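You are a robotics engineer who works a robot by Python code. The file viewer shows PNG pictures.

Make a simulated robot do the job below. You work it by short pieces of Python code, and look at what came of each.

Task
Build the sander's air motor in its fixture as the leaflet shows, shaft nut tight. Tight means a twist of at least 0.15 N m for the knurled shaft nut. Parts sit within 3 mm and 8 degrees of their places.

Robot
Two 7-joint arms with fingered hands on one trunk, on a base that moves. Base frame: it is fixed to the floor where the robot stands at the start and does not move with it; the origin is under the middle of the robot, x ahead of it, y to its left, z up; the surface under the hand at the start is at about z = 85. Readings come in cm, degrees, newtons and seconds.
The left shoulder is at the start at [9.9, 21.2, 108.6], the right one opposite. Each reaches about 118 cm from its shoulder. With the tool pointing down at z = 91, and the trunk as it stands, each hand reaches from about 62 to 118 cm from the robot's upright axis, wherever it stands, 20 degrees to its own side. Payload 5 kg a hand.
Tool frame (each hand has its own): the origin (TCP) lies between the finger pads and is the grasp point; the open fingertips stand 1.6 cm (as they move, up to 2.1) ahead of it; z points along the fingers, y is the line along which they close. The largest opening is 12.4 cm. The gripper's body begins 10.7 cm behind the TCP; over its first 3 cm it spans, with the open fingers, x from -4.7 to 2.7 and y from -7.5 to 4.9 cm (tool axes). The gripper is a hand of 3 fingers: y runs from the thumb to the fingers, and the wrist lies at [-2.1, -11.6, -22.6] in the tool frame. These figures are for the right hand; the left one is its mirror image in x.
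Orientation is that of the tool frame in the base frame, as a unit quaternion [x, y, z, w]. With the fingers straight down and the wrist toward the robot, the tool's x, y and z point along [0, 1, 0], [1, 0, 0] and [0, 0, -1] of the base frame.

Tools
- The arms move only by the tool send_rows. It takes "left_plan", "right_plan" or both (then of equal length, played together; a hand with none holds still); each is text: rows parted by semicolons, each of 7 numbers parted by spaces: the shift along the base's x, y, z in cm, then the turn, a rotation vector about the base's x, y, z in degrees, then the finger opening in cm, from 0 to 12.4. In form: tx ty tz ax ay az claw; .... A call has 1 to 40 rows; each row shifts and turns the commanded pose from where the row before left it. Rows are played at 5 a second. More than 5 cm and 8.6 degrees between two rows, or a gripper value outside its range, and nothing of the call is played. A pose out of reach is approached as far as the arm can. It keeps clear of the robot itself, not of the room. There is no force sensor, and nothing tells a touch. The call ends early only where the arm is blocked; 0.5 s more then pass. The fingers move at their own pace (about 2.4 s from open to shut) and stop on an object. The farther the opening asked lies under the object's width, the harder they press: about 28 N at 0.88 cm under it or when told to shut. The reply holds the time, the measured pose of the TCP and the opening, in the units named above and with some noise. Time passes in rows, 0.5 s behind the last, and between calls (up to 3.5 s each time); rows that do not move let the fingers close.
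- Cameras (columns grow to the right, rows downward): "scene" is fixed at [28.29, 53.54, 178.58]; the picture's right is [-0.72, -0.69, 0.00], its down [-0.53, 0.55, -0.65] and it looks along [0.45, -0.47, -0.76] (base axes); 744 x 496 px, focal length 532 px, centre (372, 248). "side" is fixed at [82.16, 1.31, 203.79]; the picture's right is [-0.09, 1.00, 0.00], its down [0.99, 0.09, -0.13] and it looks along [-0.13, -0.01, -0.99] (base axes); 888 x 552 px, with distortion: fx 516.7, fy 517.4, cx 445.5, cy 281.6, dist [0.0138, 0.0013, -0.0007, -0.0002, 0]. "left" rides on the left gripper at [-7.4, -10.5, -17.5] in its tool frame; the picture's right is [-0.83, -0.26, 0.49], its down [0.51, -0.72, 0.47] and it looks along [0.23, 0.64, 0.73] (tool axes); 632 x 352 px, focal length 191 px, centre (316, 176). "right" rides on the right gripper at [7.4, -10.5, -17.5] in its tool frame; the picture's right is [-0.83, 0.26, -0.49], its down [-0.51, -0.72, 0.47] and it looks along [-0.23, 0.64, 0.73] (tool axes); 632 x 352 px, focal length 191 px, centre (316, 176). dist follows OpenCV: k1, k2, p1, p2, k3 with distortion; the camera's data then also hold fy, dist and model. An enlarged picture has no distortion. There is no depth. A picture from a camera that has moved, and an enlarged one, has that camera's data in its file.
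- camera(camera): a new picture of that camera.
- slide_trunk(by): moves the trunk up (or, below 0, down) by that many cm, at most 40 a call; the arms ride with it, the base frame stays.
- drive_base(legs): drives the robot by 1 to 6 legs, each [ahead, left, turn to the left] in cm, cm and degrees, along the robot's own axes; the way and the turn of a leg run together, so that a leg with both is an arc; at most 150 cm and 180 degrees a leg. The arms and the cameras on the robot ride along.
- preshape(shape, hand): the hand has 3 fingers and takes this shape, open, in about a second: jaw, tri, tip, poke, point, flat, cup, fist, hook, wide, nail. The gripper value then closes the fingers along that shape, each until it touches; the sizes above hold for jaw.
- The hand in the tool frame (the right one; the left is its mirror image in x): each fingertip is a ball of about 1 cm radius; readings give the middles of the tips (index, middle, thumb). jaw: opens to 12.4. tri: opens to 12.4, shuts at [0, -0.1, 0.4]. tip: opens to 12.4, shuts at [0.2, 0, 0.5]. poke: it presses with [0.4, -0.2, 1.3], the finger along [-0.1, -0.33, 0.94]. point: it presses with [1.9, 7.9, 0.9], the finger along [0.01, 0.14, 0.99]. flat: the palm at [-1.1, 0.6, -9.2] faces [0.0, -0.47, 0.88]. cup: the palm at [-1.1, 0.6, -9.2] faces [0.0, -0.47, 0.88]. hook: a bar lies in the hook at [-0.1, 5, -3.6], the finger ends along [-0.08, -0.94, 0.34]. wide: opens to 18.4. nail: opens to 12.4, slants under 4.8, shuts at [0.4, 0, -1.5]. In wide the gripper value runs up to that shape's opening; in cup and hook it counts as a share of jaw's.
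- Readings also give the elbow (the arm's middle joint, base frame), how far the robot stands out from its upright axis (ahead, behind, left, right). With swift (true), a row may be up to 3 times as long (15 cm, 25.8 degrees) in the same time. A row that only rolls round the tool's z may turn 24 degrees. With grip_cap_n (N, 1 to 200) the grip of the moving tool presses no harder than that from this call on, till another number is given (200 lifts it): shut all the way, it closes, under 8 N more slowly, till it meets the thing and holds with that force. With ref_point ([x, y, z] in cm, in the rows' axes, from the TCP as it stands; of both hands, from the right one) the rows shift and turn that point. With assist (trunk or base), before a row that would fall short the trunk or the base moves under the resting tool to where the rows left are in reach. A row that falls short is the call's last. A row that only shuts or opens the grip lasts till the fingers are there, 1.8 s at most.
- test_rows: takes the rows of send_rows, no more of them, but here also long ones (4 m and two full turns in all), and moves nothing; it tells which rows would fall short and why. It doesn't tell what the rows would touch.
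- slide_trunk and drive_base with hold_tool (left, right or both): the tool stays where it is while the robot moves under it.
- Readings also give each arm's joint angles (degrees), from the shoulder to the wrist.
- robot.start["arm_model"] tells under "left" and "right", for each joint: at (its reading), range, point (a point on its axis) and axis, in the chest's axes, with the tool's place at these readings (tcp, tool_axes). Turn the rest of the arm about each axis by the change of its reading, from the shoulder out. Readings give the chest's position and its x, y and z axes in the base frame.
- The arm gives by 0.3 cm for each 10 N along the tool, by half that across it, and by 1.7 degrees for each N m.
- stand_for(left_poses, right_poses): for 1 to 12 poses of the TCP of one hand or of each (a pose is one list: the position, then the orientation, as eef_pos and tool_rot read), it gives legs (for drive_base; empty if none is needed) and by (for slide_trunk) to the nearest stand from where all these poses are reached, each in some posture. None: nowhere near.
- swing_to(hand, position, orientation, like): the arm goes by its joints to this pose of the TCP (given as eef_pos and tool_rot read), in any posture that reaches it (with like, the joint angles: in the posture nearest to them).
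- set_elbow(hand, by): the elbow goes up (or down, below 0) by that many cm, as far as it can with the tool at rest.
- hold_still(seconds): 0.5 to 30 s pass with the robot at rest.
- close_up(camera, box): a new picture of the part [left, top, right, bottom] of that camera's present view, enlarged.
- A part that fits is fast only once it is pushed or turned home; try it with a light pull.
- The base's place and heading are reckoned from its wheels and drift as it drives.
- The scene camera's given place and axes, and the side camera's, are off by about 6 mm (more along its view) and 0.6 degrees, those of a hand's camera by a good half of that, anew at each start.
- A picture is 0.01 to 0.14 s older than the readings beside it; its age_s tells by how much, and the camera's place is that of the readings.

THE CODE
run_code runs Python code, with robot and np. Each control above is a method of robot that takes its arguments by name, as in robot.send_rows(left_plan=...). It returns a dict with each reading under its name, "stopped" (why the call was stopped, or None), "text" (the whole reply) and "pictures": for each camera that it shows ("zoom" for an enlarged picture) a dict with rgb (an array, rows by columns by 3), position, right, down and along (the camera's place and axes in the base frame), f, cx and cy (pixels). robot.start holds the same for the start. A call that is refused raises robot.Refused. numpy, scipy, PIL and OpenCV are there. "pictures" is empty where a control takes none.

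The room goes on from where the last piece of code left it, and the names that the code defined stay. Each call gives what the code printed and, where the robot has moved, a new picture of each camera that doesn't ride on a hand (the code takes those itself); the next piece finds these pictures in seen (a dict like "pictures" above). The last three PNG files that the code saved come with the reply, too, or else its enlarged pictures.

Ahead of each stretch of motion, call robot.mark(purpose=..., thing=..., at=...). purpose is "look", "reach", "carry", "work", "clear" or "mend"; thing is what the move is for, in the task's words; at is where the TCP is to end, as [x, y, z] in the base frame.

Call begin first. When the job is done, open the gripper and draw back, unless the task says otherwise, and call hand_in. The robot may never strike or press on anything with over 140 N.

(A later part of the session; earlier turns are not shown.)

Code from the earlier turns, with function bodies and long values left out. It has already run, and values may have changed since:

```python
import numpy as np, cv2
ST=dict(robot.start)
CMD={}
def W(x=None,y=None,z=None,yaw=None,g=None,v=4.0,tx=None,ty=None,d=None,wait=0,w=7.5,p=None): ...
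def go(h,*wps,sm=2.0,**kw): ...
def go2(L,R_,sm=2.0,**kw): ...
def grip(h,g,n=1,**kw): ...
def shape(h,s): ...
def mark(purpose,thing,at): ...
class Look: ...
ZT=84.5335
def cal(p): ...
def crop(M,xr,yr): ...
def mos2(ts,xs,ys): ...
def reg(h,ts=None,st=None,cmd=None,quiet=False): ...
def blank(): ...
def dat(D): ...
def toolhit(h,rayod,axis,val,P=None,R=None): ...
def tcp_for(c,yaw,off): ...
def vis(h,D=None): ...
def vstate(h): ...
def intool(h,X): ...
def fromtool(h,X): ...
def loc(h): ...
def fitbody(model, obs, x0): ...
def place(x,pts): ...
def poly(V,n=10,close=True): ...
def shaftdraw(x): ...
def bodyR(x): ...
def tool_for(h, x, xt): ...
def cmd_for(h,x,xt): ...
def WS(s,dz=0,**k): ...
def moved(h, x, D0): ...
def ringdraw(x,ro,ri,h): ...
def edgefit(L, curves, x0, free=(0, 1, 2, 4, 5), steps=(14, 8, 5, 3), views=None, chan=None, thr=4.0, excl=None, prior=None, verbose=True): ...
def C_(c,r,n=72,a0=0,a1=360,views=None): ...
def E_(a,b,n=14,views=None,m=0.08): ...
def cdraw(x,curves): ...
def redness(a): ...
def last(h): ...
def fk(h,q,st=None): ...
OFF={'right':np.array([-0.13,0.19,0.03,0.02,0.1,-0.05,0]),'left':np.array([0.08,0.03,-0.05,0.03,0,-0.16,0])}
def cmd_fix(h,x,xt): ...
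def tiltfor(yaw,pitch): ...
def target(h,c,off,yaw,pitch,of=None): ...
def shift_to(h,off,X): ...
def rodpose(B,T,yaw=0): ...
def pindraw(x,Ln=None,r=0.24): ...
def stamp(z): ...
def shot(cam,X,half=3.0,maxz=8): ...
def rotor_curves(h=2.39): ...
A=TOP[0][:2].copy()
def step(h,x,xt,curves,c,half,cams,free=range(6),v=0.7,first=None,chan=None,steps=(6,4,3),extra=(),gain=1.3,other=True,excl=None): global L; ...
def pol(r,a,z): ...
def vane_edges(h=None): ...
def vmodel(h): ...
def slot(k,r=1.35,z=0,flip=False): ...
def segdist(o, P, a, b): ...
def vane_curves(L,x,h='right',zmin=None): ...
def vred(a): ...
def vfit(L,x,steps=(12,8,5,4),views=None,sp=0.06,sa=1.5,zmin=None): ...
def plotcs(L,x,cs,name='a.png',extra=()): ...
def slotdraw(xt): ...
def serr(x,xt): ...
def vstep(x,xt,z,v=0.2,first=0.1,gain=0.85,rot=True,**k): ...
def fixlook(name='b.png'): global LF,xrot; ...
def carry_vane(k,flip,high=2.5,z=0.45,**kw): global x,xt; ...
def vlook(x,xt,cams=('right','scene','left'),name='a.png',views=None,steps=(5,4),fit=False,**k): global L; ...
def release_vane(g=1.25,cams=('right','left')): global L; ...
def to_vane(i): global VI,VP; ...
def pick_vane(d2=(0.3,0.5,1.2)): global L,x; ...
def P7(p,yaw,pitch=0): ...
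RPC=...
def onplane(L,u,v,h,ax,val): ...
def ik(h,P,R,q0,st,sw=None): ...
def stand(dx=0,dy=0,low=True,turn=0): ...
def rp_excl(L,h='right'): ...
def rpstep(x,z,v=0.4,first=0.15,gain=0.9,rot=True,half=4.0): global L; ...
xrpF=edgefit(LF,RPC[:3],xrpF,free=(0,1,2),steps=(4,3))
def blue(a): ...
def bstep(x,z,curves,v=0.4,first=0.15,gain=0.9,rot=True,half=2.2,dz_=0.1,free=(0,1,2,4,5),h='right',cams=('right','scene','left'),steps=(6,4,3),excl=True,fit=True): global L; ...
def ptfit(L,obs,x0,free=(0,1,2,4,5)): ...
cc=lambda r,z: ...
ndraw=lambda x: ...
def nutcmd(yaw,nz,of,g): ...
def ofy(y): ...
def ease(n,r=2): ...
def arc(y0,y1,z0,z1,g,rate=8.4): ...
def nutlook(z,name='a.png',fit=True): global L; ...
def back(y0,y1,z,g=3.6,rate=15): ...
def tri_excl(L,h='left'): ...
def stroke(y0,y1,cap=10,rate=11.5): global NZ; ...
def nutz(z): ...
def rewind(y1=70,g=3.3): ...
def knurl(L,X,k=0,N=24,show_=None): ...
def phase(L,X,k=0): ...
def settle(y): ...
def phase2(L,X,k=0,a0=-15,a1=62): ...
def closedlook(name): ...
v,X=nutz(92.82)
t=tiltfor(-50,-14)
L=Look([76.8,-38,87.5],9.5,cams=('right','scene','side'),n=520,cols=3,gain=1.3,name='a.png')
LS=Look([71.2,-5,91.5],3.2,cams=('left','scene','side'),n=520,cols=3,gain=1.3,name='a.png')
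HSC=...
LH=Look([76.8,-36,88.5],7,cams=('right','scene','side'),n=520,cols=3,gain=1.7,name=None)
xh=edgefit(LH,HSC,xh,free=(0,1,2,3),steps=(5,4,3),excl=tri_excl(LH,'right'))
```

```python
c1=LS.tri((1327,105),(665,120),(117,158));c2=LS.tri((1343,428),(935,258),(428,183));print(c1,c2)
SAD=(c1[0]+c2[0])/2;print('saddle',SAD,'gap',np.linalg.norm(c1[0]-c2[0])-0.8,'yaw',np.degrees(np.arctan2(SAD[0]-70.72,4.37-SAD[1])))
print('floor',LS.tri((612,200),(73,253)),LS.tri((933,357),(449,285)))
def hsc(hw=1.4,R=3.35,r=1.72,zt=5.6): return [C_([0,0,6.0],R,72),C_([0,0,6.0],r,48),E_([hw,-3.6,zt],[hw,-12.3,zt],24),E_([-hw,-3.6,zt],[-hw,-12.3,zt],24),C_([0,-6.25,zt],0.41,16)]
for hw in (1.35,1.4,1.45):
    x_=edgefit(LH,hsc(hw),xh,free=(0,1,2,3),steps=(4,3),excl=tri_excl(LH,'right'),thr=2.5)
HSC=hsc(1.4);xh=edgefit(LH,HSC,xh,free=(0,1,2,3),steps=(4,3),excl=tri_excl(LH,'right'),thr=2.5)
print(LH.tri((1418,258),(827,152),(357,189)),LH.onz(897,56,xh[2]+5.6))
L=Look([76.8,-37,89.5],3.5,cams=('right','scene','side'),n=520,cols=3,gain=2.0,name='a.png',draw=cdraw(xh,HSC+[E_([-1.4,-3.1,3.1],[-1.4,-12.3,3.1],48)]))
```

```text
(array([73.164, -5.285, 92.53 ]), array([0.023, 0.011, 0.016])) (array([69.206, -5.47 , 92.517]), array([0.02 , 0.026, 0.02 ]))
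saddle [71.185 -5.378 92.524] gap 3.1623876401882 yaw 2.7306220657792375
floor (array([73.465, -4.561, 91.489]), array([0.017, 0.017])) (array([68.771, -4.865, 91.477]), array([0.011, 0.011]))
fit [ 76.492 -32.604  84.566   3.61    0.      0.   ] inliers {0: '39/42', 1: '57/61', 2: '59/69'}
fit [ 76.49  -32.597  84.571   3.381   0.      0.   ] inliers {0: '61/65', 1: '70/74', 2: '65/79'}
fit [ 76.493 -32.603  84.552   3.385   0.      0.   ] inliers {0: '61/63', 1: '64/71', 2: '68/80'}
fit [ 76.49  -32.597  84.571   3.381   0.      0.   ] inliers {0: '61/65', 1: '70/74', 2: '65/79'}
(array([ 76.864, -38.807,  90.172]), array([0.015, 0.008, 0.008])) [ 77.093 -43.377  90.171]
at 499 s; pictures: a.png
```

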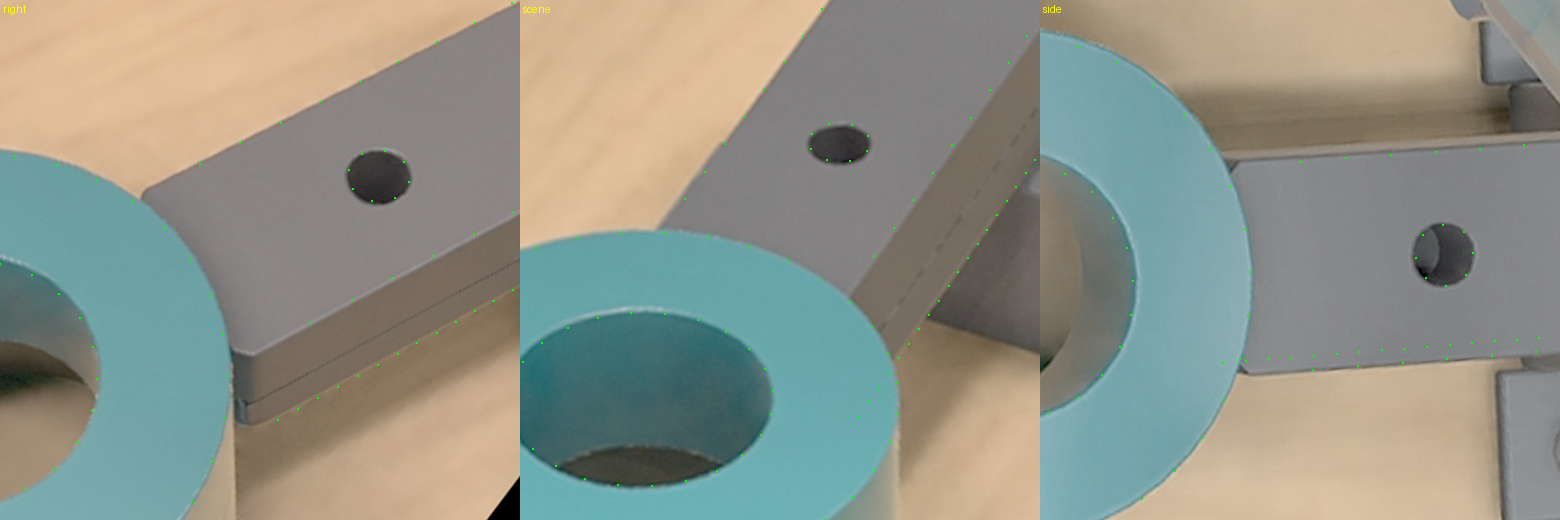

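```python
G=place(xh,[0,-5.25,4.45])[0];print(G)
OFF['right']=np.array([0.24,0.24,0.05,0.3,0.02,0.05,0]);TR=np.array([0.03,0.1,0.95])
s=target('right',G,TR,xh[3],-1.3);print(s)
go('right',WS(s,4.0,g=5.5,v=1.8),WS(s,g=4.4,v=1.2),check=True,grip_cap_n=200)
loc('right');print(shift_to('right',TR,G));T=fromtool('right',np.array(ST['right_fingertips'])+[0,0.15,0.4]);print((T-xh[:3])@bodyR(xh))
L=Look(G,5,cams=('right','scene','side'),n=520,cols=3,gain=1.6,name='a.png',draw=cdraw(xh,HSC),balls=[np.r_[t,1] for t in T])
```

```text
[ 76.799 -37.838  89.021]
[ 76.44  -38.115  89.918   3.081   0.057  -1.348  11.7  ]
right t 503.6 meas [ 76.36 -37.98  89.99   3.08  -0.05  -1.22   4.48] err [-0.08  0.14  0.07 -0.   -0.1   0.13] tips [[1.2, 3.08, 0.57], [-1.29, 3.15, 0.46], [0.01, -3.32, 0.34]]
right n 181 vis [ 76.61 -37.86  89.89   3.13   0.02  -1.26] vis-cmd [ 0.17  0.26 -0.02  0.05 -0.04  0.09] vis-read [ 0.25  0.12 -0.1   0.05  0.07 -0.04]
[ 0.066 -0.017  0.075]
[[ 3.07  -4.073  4.423]
 [ 3.126 -6.563  4.537]
 [-3.339 -5.234  4.514]]
at 504 s; pictures: scene, side, a.png
```

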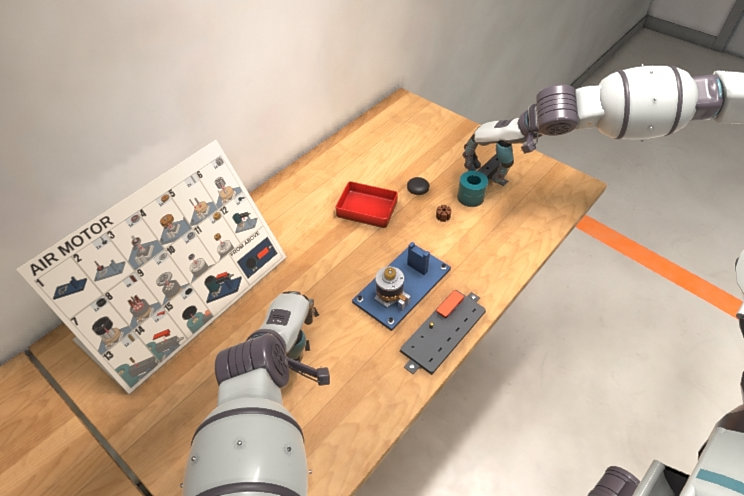

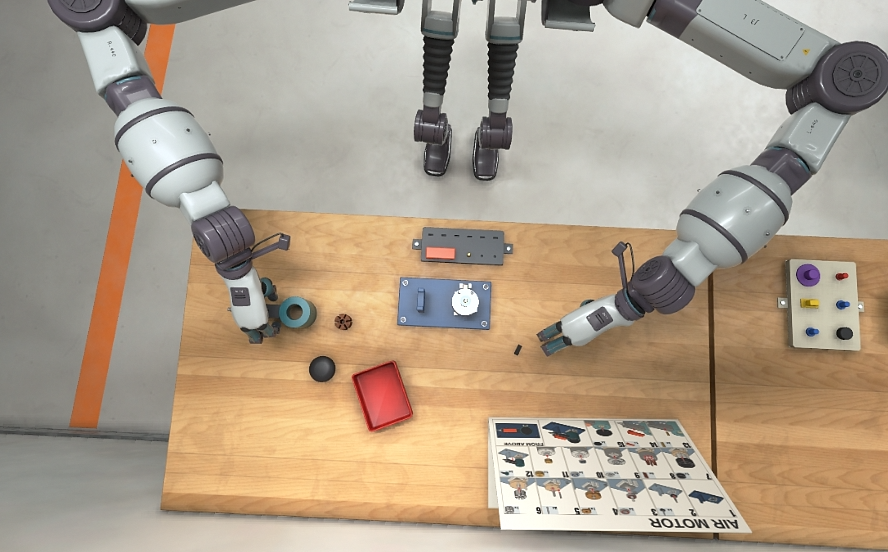

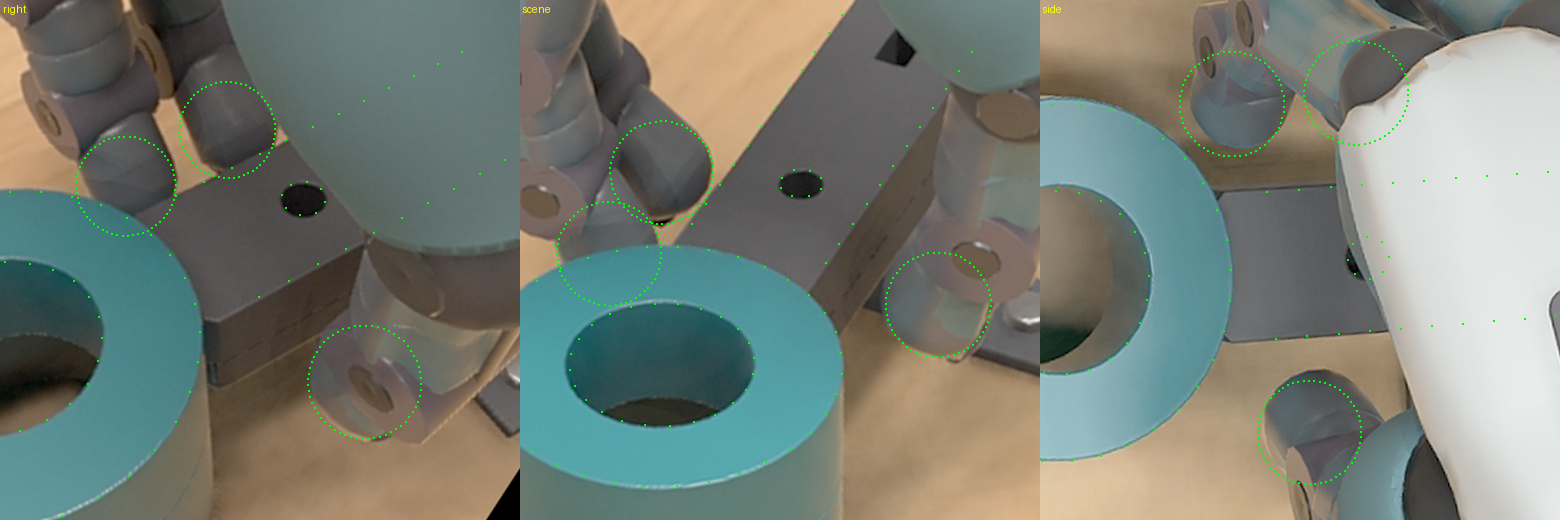

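```python
grip('right',0,n=3,grip_cap_n=20)
loc('right');D0=last('right');xb=xh.copy()
mark('carry','housing',[71,-0.9,94])
go('right',W(d=[0,0,1.2],v=0.6),W(d=[0,0.3,1.3],v=0.9),sm=1)
loc('right');reg('left',quiet=True);x=moved('right',xb,D0);print('pred',x)
HS2=HSC+[C_([0,0,0],3.35,40,60,200,views=(0,1)),C_([0,0,3.5],3.35,30,70,190,views=(0,1))]
L=Look(place(x,[0,-2,4])[0],6.5,cams=('right','scene','side'),n=520,cols=3,gain=1.6,name=None)
x=edgefit(L,HS2,x,free=range(6),steps=(10,6,4,3),excl=tri_excl(L,'right'),thr=3);L.plot('a.png',draw=cdraw(x,HS2))
```

```text
right t 505.4 meas [ 76.37 -37.96  89.97   3.08  -0.05  -1.22   2.43] err [-0.07  0.16  0.05 -0.   -0.1   0.13] tips [[1.21, 1.95, 0.54], [-1.18, 2.02, 0.37], [0.05, -2.34, 0.31]]
right n 183 vis [ 76.62 -37.85  89.88   3.12   0.02  -1.23] vis-cmd [ 0.18  0.27 -0.04  0.04 -0.03  0.12] vis-read [ 0.25  0.11 -0.09  0.05  0.07 -0.01]
right t 506.8 meas [ 76.45 -37.62  92.38   3.08  -0.13  -1.3    2.39] err [ 0.01  0.2  -0.04 -0.   -0.18  0.05] tips [[1.21, 1.95, 0.54], [-1.31, 2.03, 0.46], [0.05, -2.34, 0.31]]
right n 199 vis [ 76.56 -37.65  92.41   3.12  -0.03  -1.24] vis-cmd [ 0.12  0.17 -0.01  0.04 -0.09  0.11] vis-read [ 0.11 -0.03  0.03  0.04  0.09  0.06]
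pred [ 76.429 -32.403  87.093   3.376  -0.056  -0.013]
fit [ 76.421 -32.479  86.985   3.29   -1.193  -0.759] inliers {0: '89/92', 1: '84/97', 2: '44/54'}
at 507 s; pictures: scene, side, a.png
```

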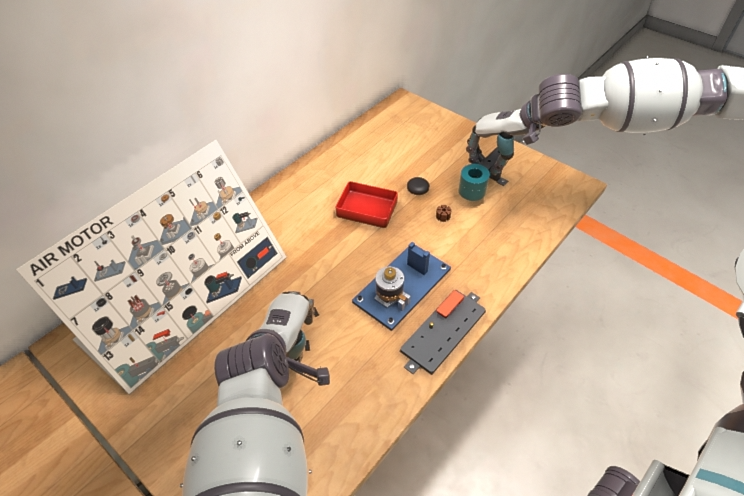

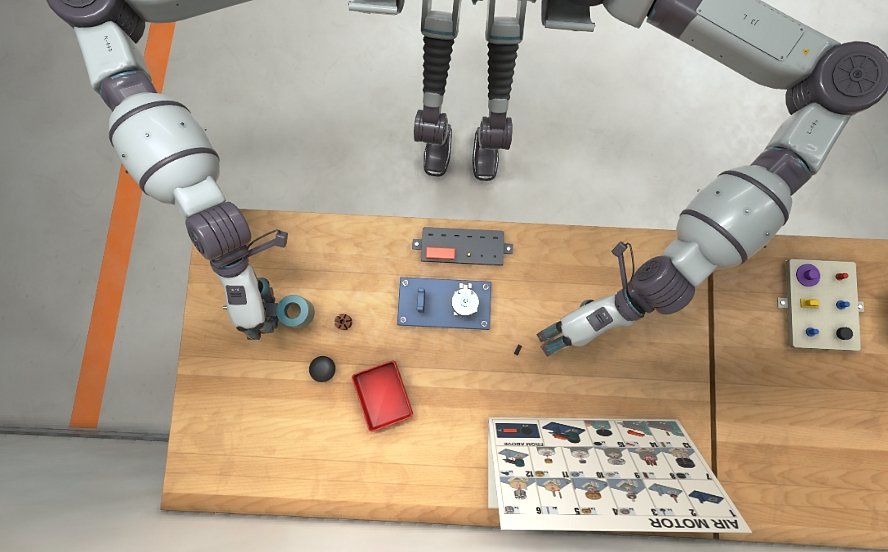

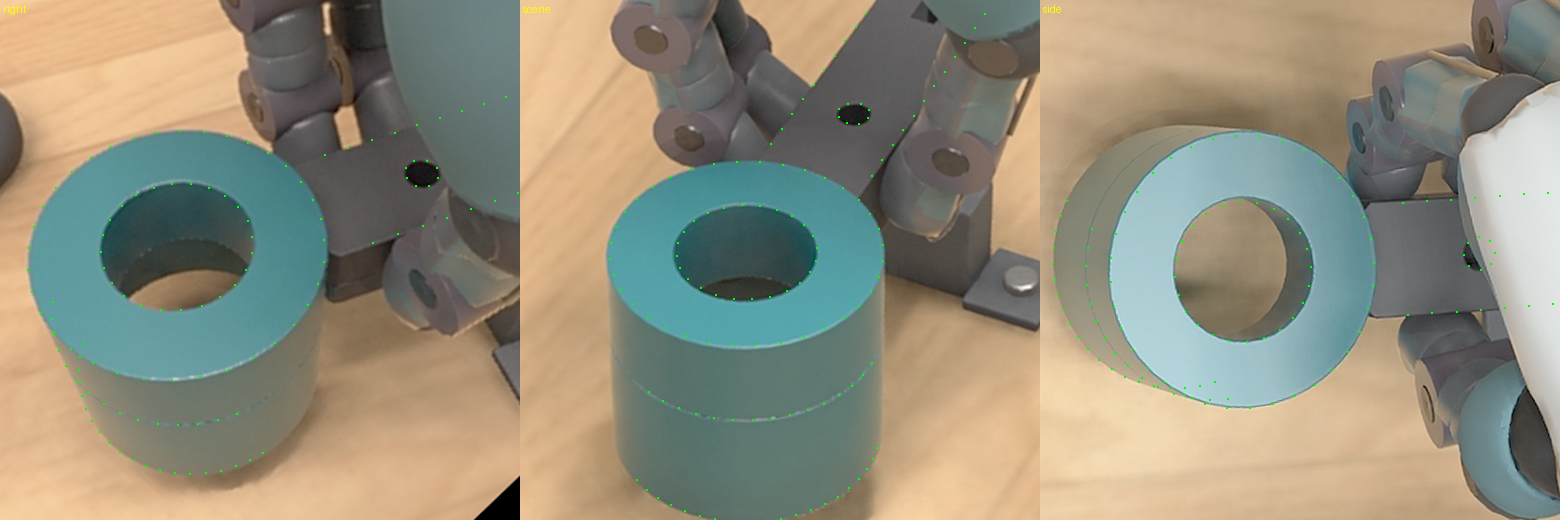

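```python
LF=Look([70.7,4.4,90.6],4.2,cams=('left','scene','side'),n=520,cols=3,gain=1.4,name=None)
xr_=edgefit(LF,[C_([0,0,0.587],2.9),C_([0,0,0],2.9,30,30,150,views=(0,)),C_([0,0,0],2.9,30,70,190,views=(1,))],xrpF,free=(0,1,2,4,5),steps=(4,3))
FP2=[C_([0,0,0],2.9,40,30,150,views=(0,)),C_([0,0,0],2.9,40,70,165,views=(1,))]
xf_=edgefit(LF,FP2,np.r_[70.72,4.36,89.05,0,0,0],free=(0,1,2),steps=(4,3));LF.plot('b.png',draw=cdraw(xr_,RPC[:1])+cdraw(xf_,FP2))
xt=np.array([70.72,4.36,88.55,2.75,0,0])
OFF['right']=np.array([-0.12,0.42,0.03,0.1,0.0,0.2,0])
xb=x.copy();D0=last('right');t=xt.copy();t[2]=92.9;s=cmd_fix('right',x,t);print(s)
c=CMD['right']
go('right',W(d=[-0.5,2.5,4.0],v=1.5),W(73.5,-20,s[2]+2.6,yaw=s[3],tx=s[4],ty=s[5],v=3.0),WS(s-[0,1.5,0,0,0,0,0],2.6,v=3.0),WS(s,2.0,v=1.2),WS(s,v=0.7),sm=2.5,check=True)
loc('right');reg('left',quiet=True);x=moved('right',xb,D0);print('pred',x)
HS3=HSC+[C_([0,0,0],3.35,40,70,190,views=(0,1)),C_([0,0,3.5],3.35,30,70,190,views=(0,1)),C_([0,0,0],3.35,40,30,160,views=(2,)),C_([0,0,3.5],3.35,40,30,160,views=(2,))]
L=Look(place(x,[0,-1,2.0])[0],6.0,cams=('right','scene','left'),n=520,cols=3,gain=1.5,name=None)
x=edgefit(L,HS3,x,free=range(6),steps=(8,5,4,3),excl=tri_excl(L,'right'),thr=3);L.plot('a.png',draw=cdraw(x,HS3));print(x-xt)
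```

```text
fit [70.768  4.336 91.481  3.337 -0.105 -0.093] inliers {0: '51/54', 1: '47/51', 2: '36/37'}
fit [70.762  4.321 89.019  0.     0.     0.   ] inliers {0: '18/18', 1: '23/23'}
[70.999 -1.341 98.18   2.467  1.155 -0.691  0.   ]
right t 511.6 meas [71.03 -1.13 98.16  2.75  1.14 -0.3   2.39] err [ 0.03  0.21 -0.02  0.29 -0.01  0.39] tips [[1.21, 1.95, 0.54], [-1.31, 2.03, 0.46], [0.05, -2.34, 0.31]]
right n 143 vis [71.04 -0.89 98.22  2.85  1.29 -0.29] vis-cmd [0.04 0.45 0.04 0.39 0.13 0.4 ] vis-read [0.01 0.24 0.06 0.1  0.15 0.  ]
pred [70.834  4.398 92.922  3.039  0.131  0.191]
fit [70.834  4.356 92.816  2.968 -0.648  0.368] inliers {0: '65/75', 1: '98/108', 2: '120/134'}
[ 0.114 -0.004  4.266  0.218 -0.648  0.368]
at 512 s; pictures: scene, side, b.png, a.png
```

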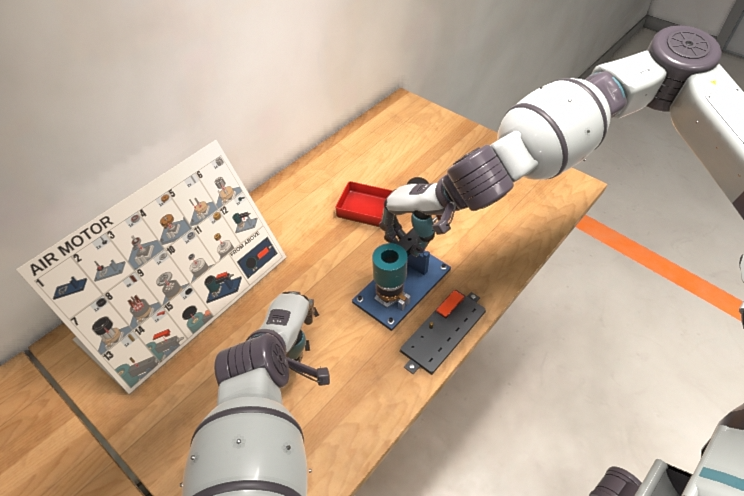

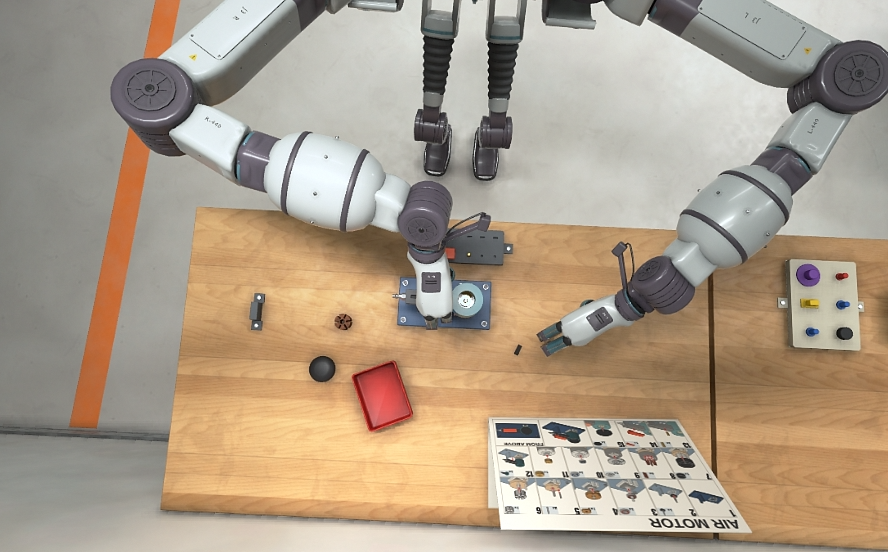

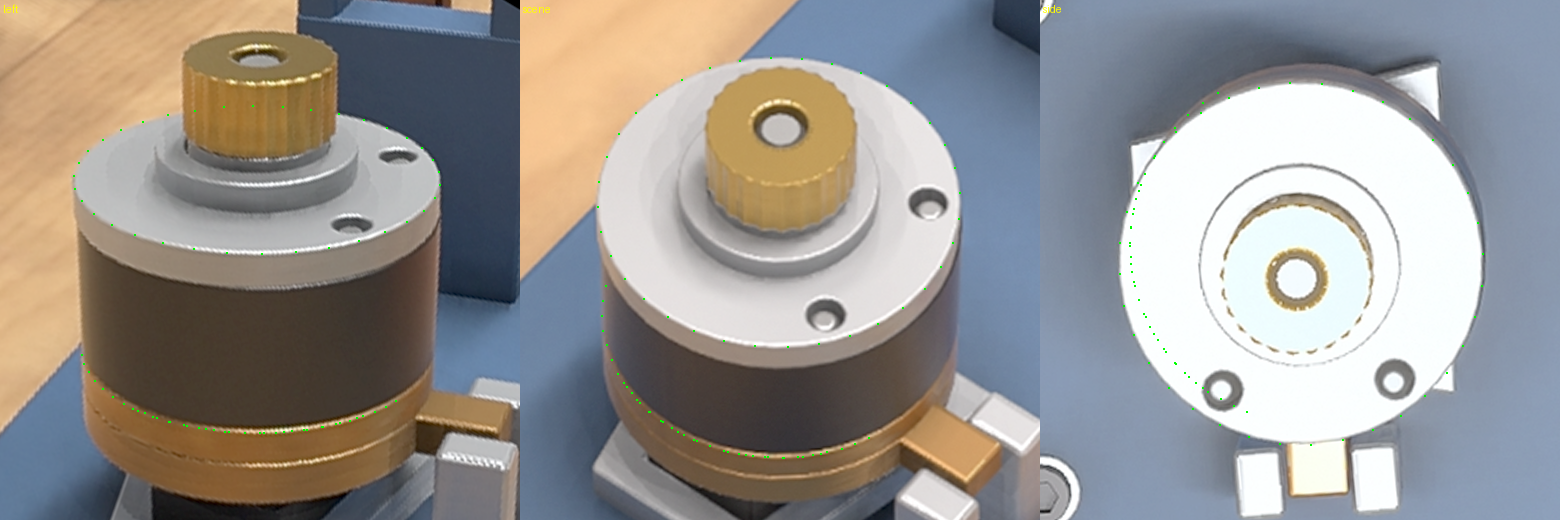

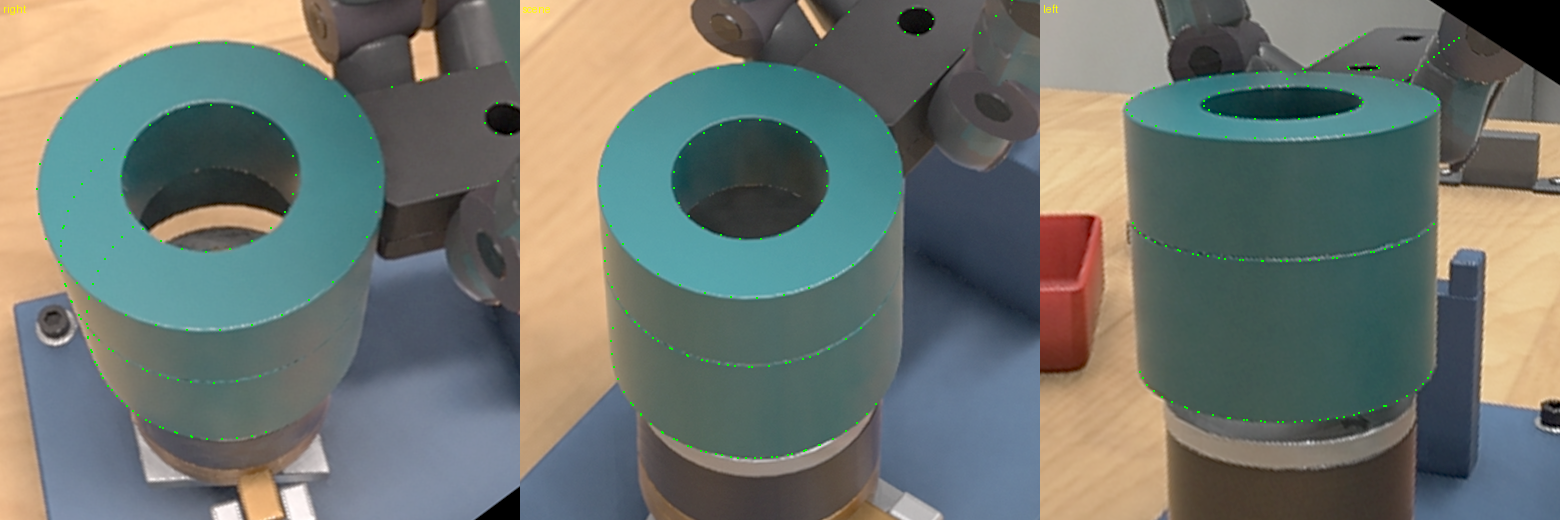

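```python
xt=np.array([70.765,4.332,88.55,2.5,0,0])
def hstep(x,z,v=0.4,first=0.15,gain=0.9,rot=True,half=6.0):
    global L
    xb=x.copy();D0=last('right');t=xt.copy();t[2]=z;t[:2]=x[:2]+gain*(t[:2]-x[:2])
    if not rot: t[3:]=x[3:]
    s=cmd_for('right',x,t);dz=CMD['right'][2]-s[2]
    if not rot: s[3:6]=CMD['right'][3:6]
    go('right',WS(s,dz-min(first,abs(dz)/2),v=0.25,w=2),WS(s,v=v),quiet=True)
    loc('right');reg('left',quiet=True);x=moved('right',xb,D0);print('pred',x.round(3))
    L=Look(place(x,[0,-1,2.0])[0],half,cams=('right','scene','left'),n=520,cols=3,gain=1.5,name=None)
    x=edgefit(L,HS3,x,free=range(6),steps=(8,5,4,3),excl=tri_excl(L,'right'),thr=3);L.plot('a.png',draw=cdraw(x,HS3));print('err',(x-xt).round(3));return x
x=hstep(x,92.27,first=0.25)
```

```text
right n 141 vis [70.91 -0.95 97.59  2.39  1.55 -0.66] vis-cmd [ 0.06  0.47  0.01  0.38 -0.25  0.41] vis-read [-0.07  0.17  0.09 -0.05  0.08 -0.04]
pred [70.789  4.324 92.209  2.495 -0.381  0.019]
fit [70.79   4.331 92.196  2.444 -0.438  0.015] inliers {0: '65/73', 1: '84/88', 2: '129/138'}
err [ 0.025 -0.001  3.646 -0.056 -0.438  0.015]
at 513 s; pictures: scene, side, a.png
```

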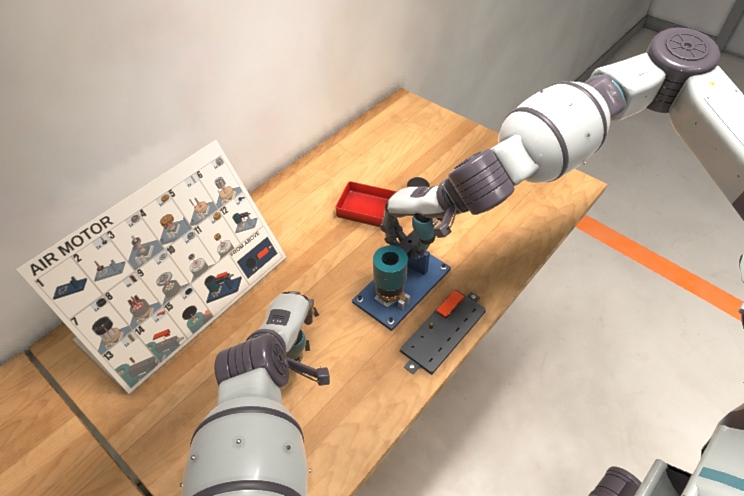

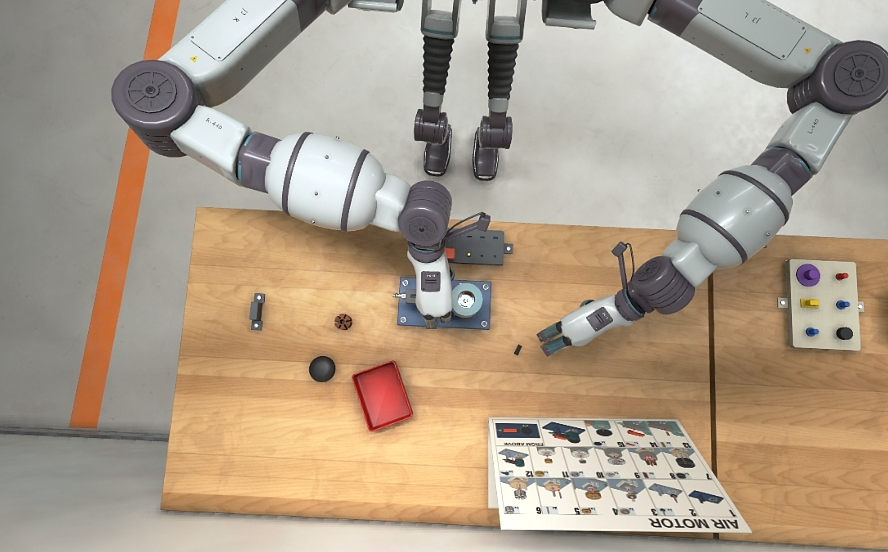

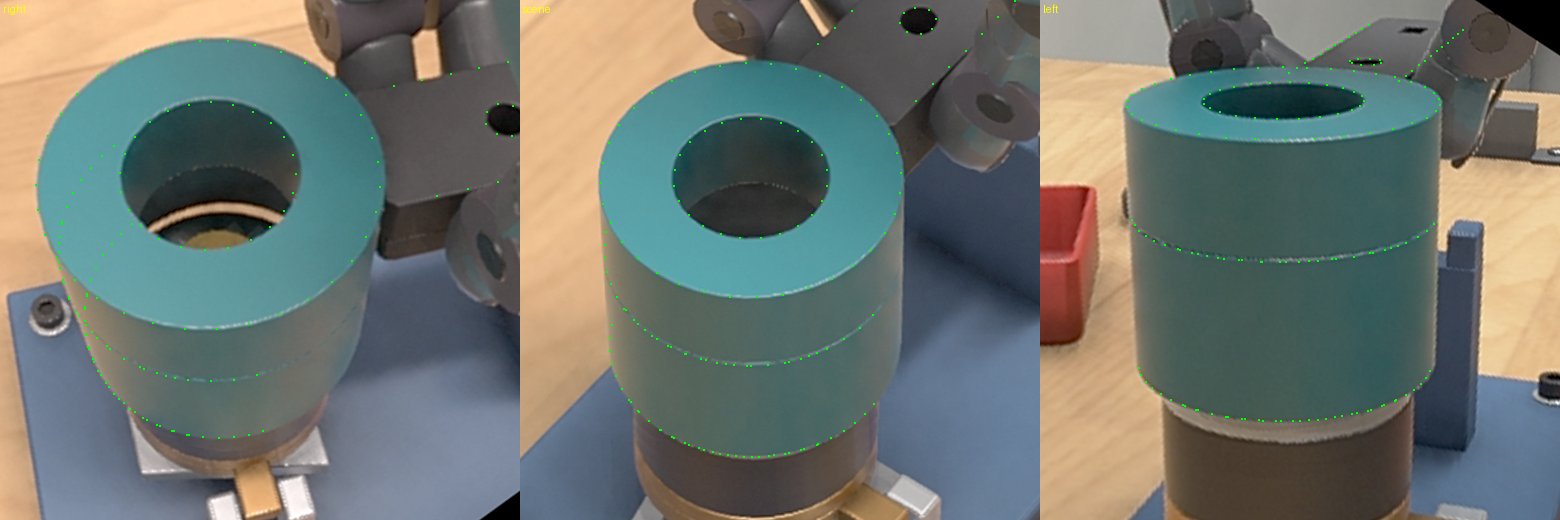

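```python
x=hstep(x,91.3,first=0.05,rot=False,v=0.25)
```

```text
right n 140 vis [70.96 -1.01 96.77  2.39  1.57 -0.64] vis-cmd [ 0.12  0.42  0.09  0.39 -0.23  0.43] vis-read [ 0.02  0.2   0.08 -0.04  0.1  -0.03]
pred [70.834  4.277 91.378  2.448 -0.42   0.031]
fit [70.758  4.299 91.426  2.737 -0.11   0.542] inliers {0: '51/54', 1: '91/98', 2: '119/134'}
err [-0.007 -0.033  2.876  0.237 -0.11   0.542]
at 514 s; pictures: scene, side, a.png
```

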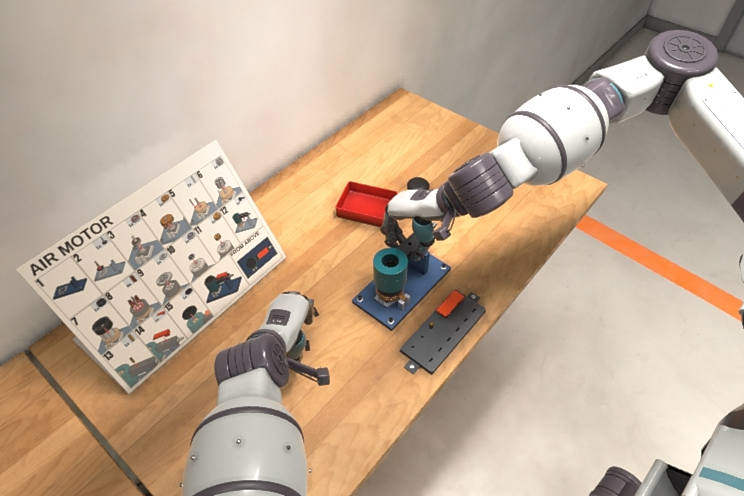

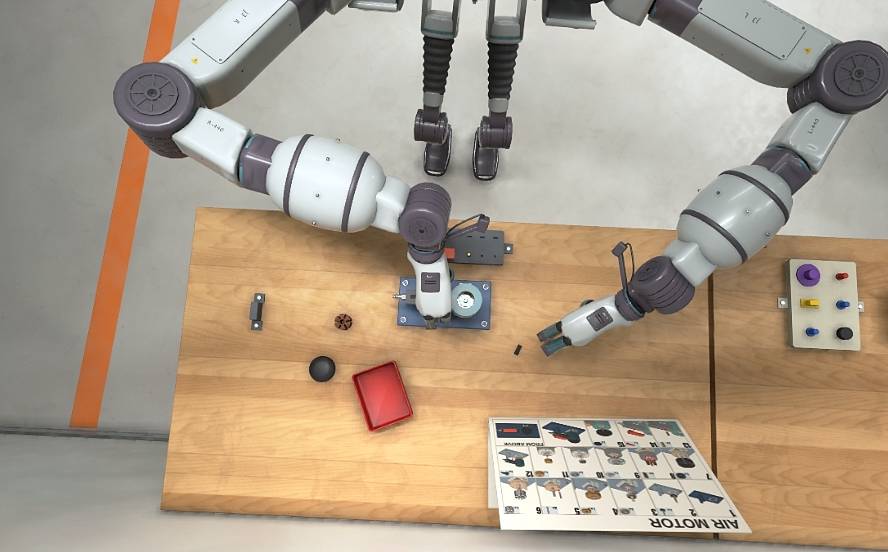

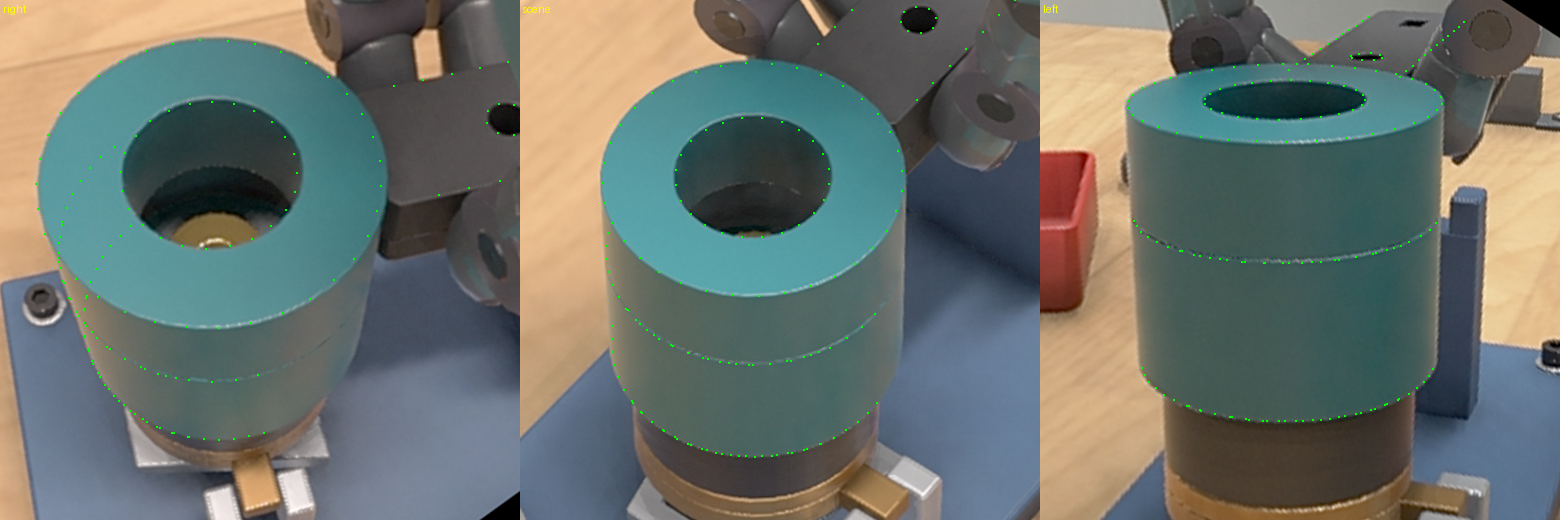

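```python
x0=x.copy();x0[:2]=[70.82,4.28]
xb=x.copy();D0=last('right')
go('right',W(d=[-0.06,0.04,-0.03],v=0.15),W(d=[0,0,-0.45],v=0.2),sm=1,quiet=True)
loc('right');reg('left',quiet=True);x=moved('right',xb,D0);print('pred',x.round(3))
def hlook(x,half=6.0):
    global L
    L=Look(place(x,[0,-1,2.0])[0],half,cams=('right','scene','left'),n=520,cols=3,gain=1.5,name=None)
    x=edgefit(L,HS3,x,free=range(6),steps=(12,8,5,4,3),excl=tri_excl(L,'right'),thr=3);L.plot('a.png',draw=cdraw(x,HS3));print('err',(x-xt).round(3));return x
x=hlook(x)
```

```text
right n 142 vis [70.88 -1.01 96.09  2.36  1.54 -0.65] vis-cmd [ 0.11  0.38 -0.11  0.36 -0.26  0.42] vis-read [ 0.07  0.1   0.07  0.09  0.06 -0.03]
pred [70.683  4.295 90.744  2.704 -0.143  0.533]
fit [70.749  4.331 90.763  1.908  0.318  0.648] inliers {0: '51/57', 1: '90/91', 2: '123/145'}
err [-0.016 -0.001  2.213 -0.592  0.318  0.648]
at 516 s; pictures: scene, side, a.png
```

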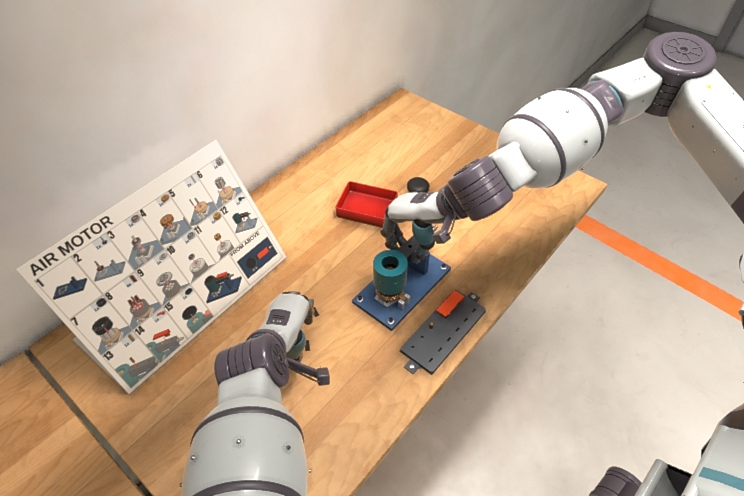

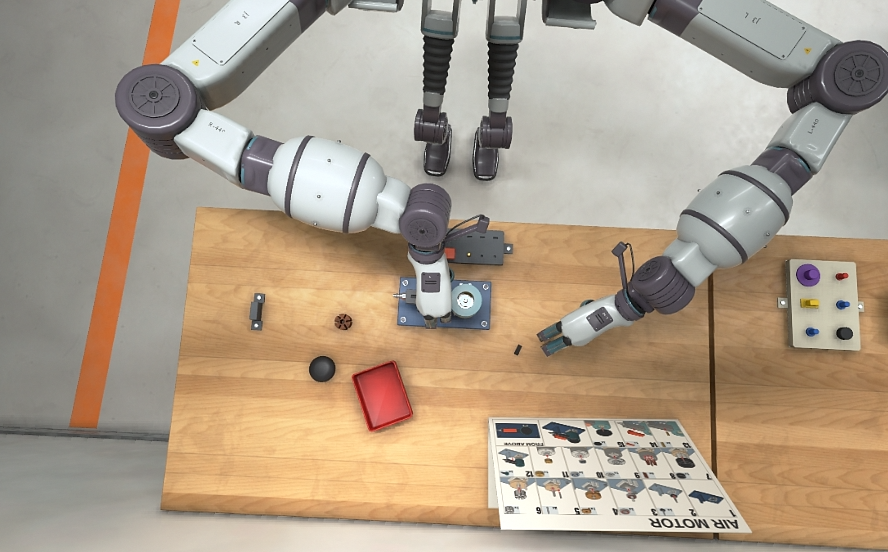

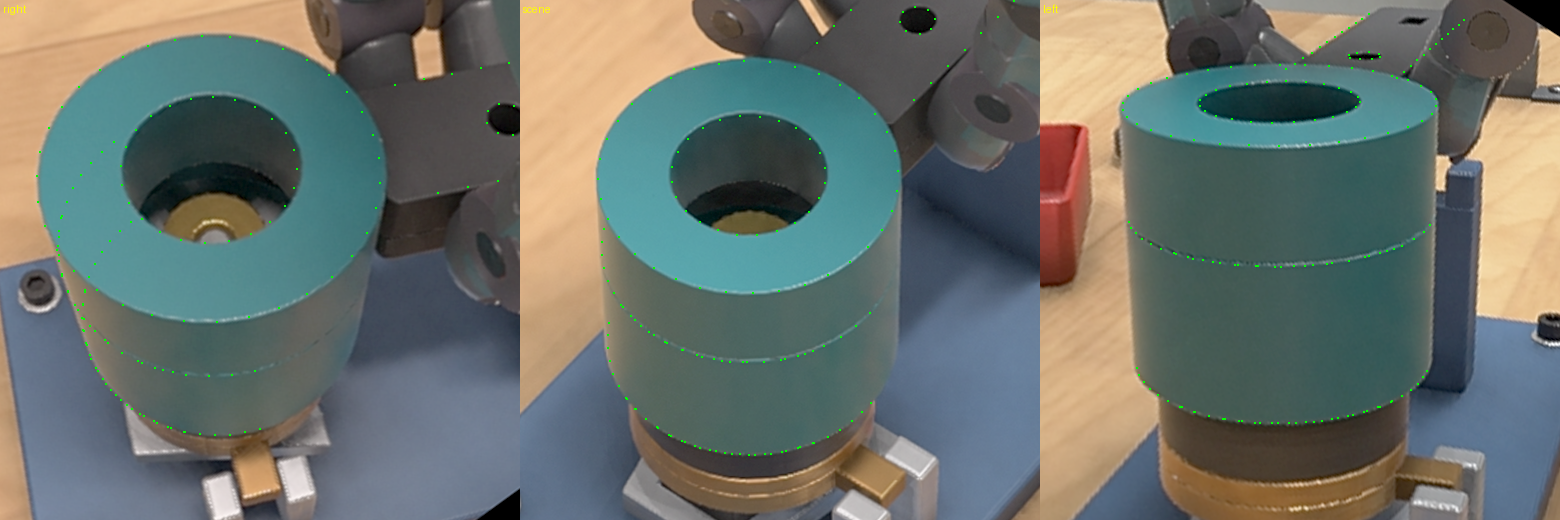

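```python
x[3:]=[2.15,0.15,0.5]
x=hstep(x,89.6,first=0.4,rot=True,v=0.3)
LS2=Look([71.2,-5.4,93],3.2,cams=('scene','side','right'),n=440,cols=3,gain=1.5,name='b.png',draw=[place(x,poly([[-1.4,-8,3.15],[-1.4,-12,3.15],[1.4,-12,3.15],[1.4,-8,3.15]],20))])
```

```text
right n 141 vis [70.73 -0.91 95.11  2.36  1.77 -1.02] vis-cmd [-0.04  0.46  0.06  0.    0.11  0.55] vis-read [-0.05  0.1  -0.04  0.09  0.13 -0.08]
pred [70.633  4.453 89.809  2.151  0.38   0.136]
fit [70.72   4.338 89.64   1.951 -0.697 -0.452] inliers {0: '75/80', 1: '76/85', 2: '103/108'}
err [-0.045  0.006  1.09  -0.549 -0.697 -0.452]
at 517 s; pictures: scene, side, a.png, b.png
```

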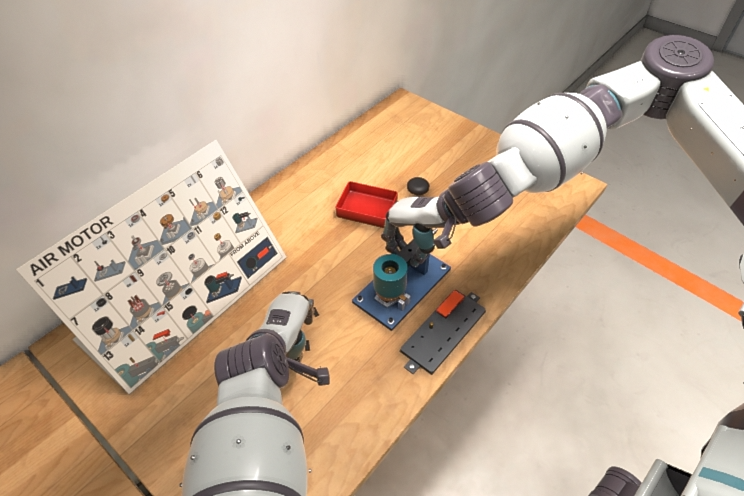

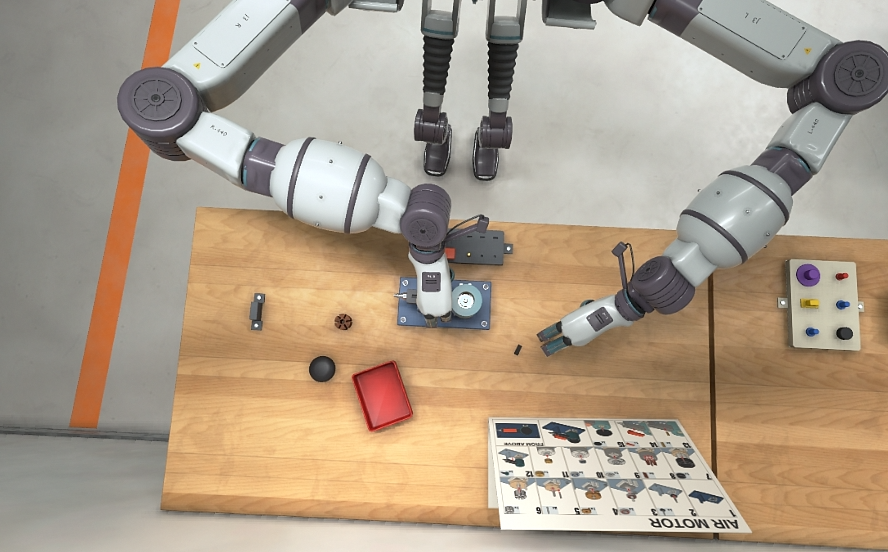

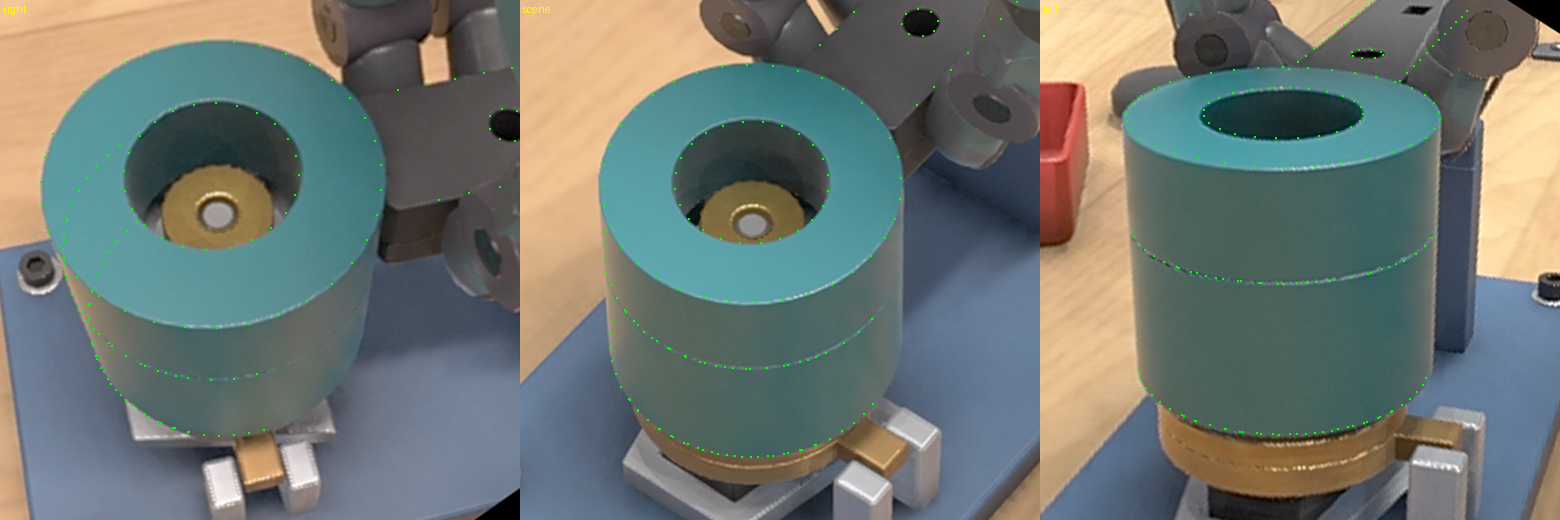

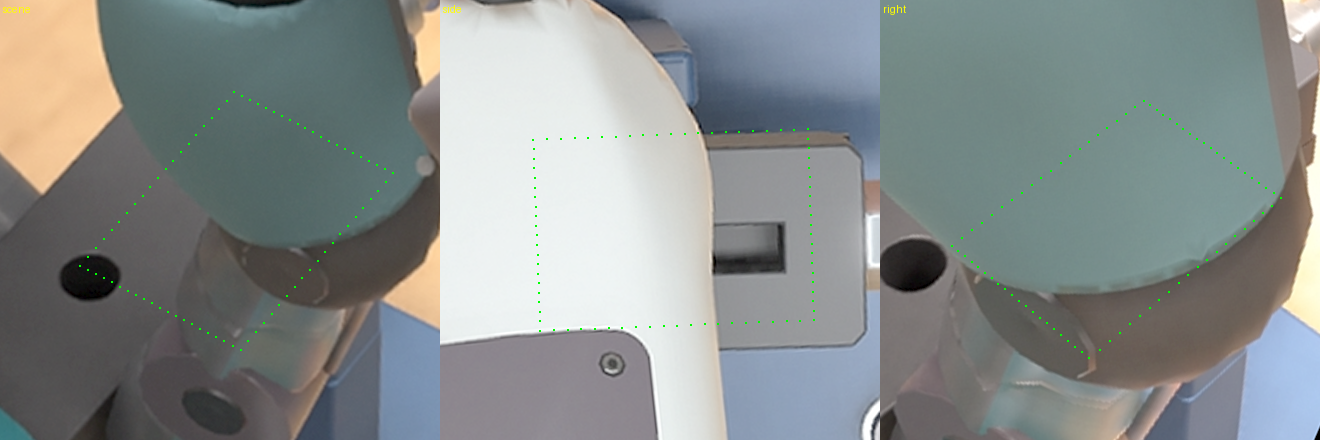

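```python
xt[3]=2.65;x[4:]=[-0.2,-0.3]
x=hstep(x,89.05,first=0.06,rot=True,v=0.2,gain=1.0)
LS2=Look([71.2,-5.4,92.5],3.2,cams=('scene','side','left'),n=440,cols=3,gain=1.5,name='b.png',draw=[place(x,poly([[-1.4,-8,3.15],[-1.4,-12,3.15],[1.4,-12,3.15],[1.4,-8,3.15]],20))])
```

```text
right n 138 vis [70.93 -0.96 94.46  3.25  1.75 -1.02] vis-cmd [ 0.02  0.43  0.01  0.2  -0.11  0.22] vis-read [ 0.02  0.17  0.11  0.09  0.18 -0.01]
pred [70.839  4.284 88.979  2.839 -0.227 -0.335]
fit [70.721  4.323 88.899  3.813 -0.405 -0.582] inliers {0: '58/66', 1: '57/75', 2: '85/106'}
err [-0.044 -0.009  0.349  1.163 -0.405 -0.582]
at 519 s; pictures: scene, side, a.png, b.png
```

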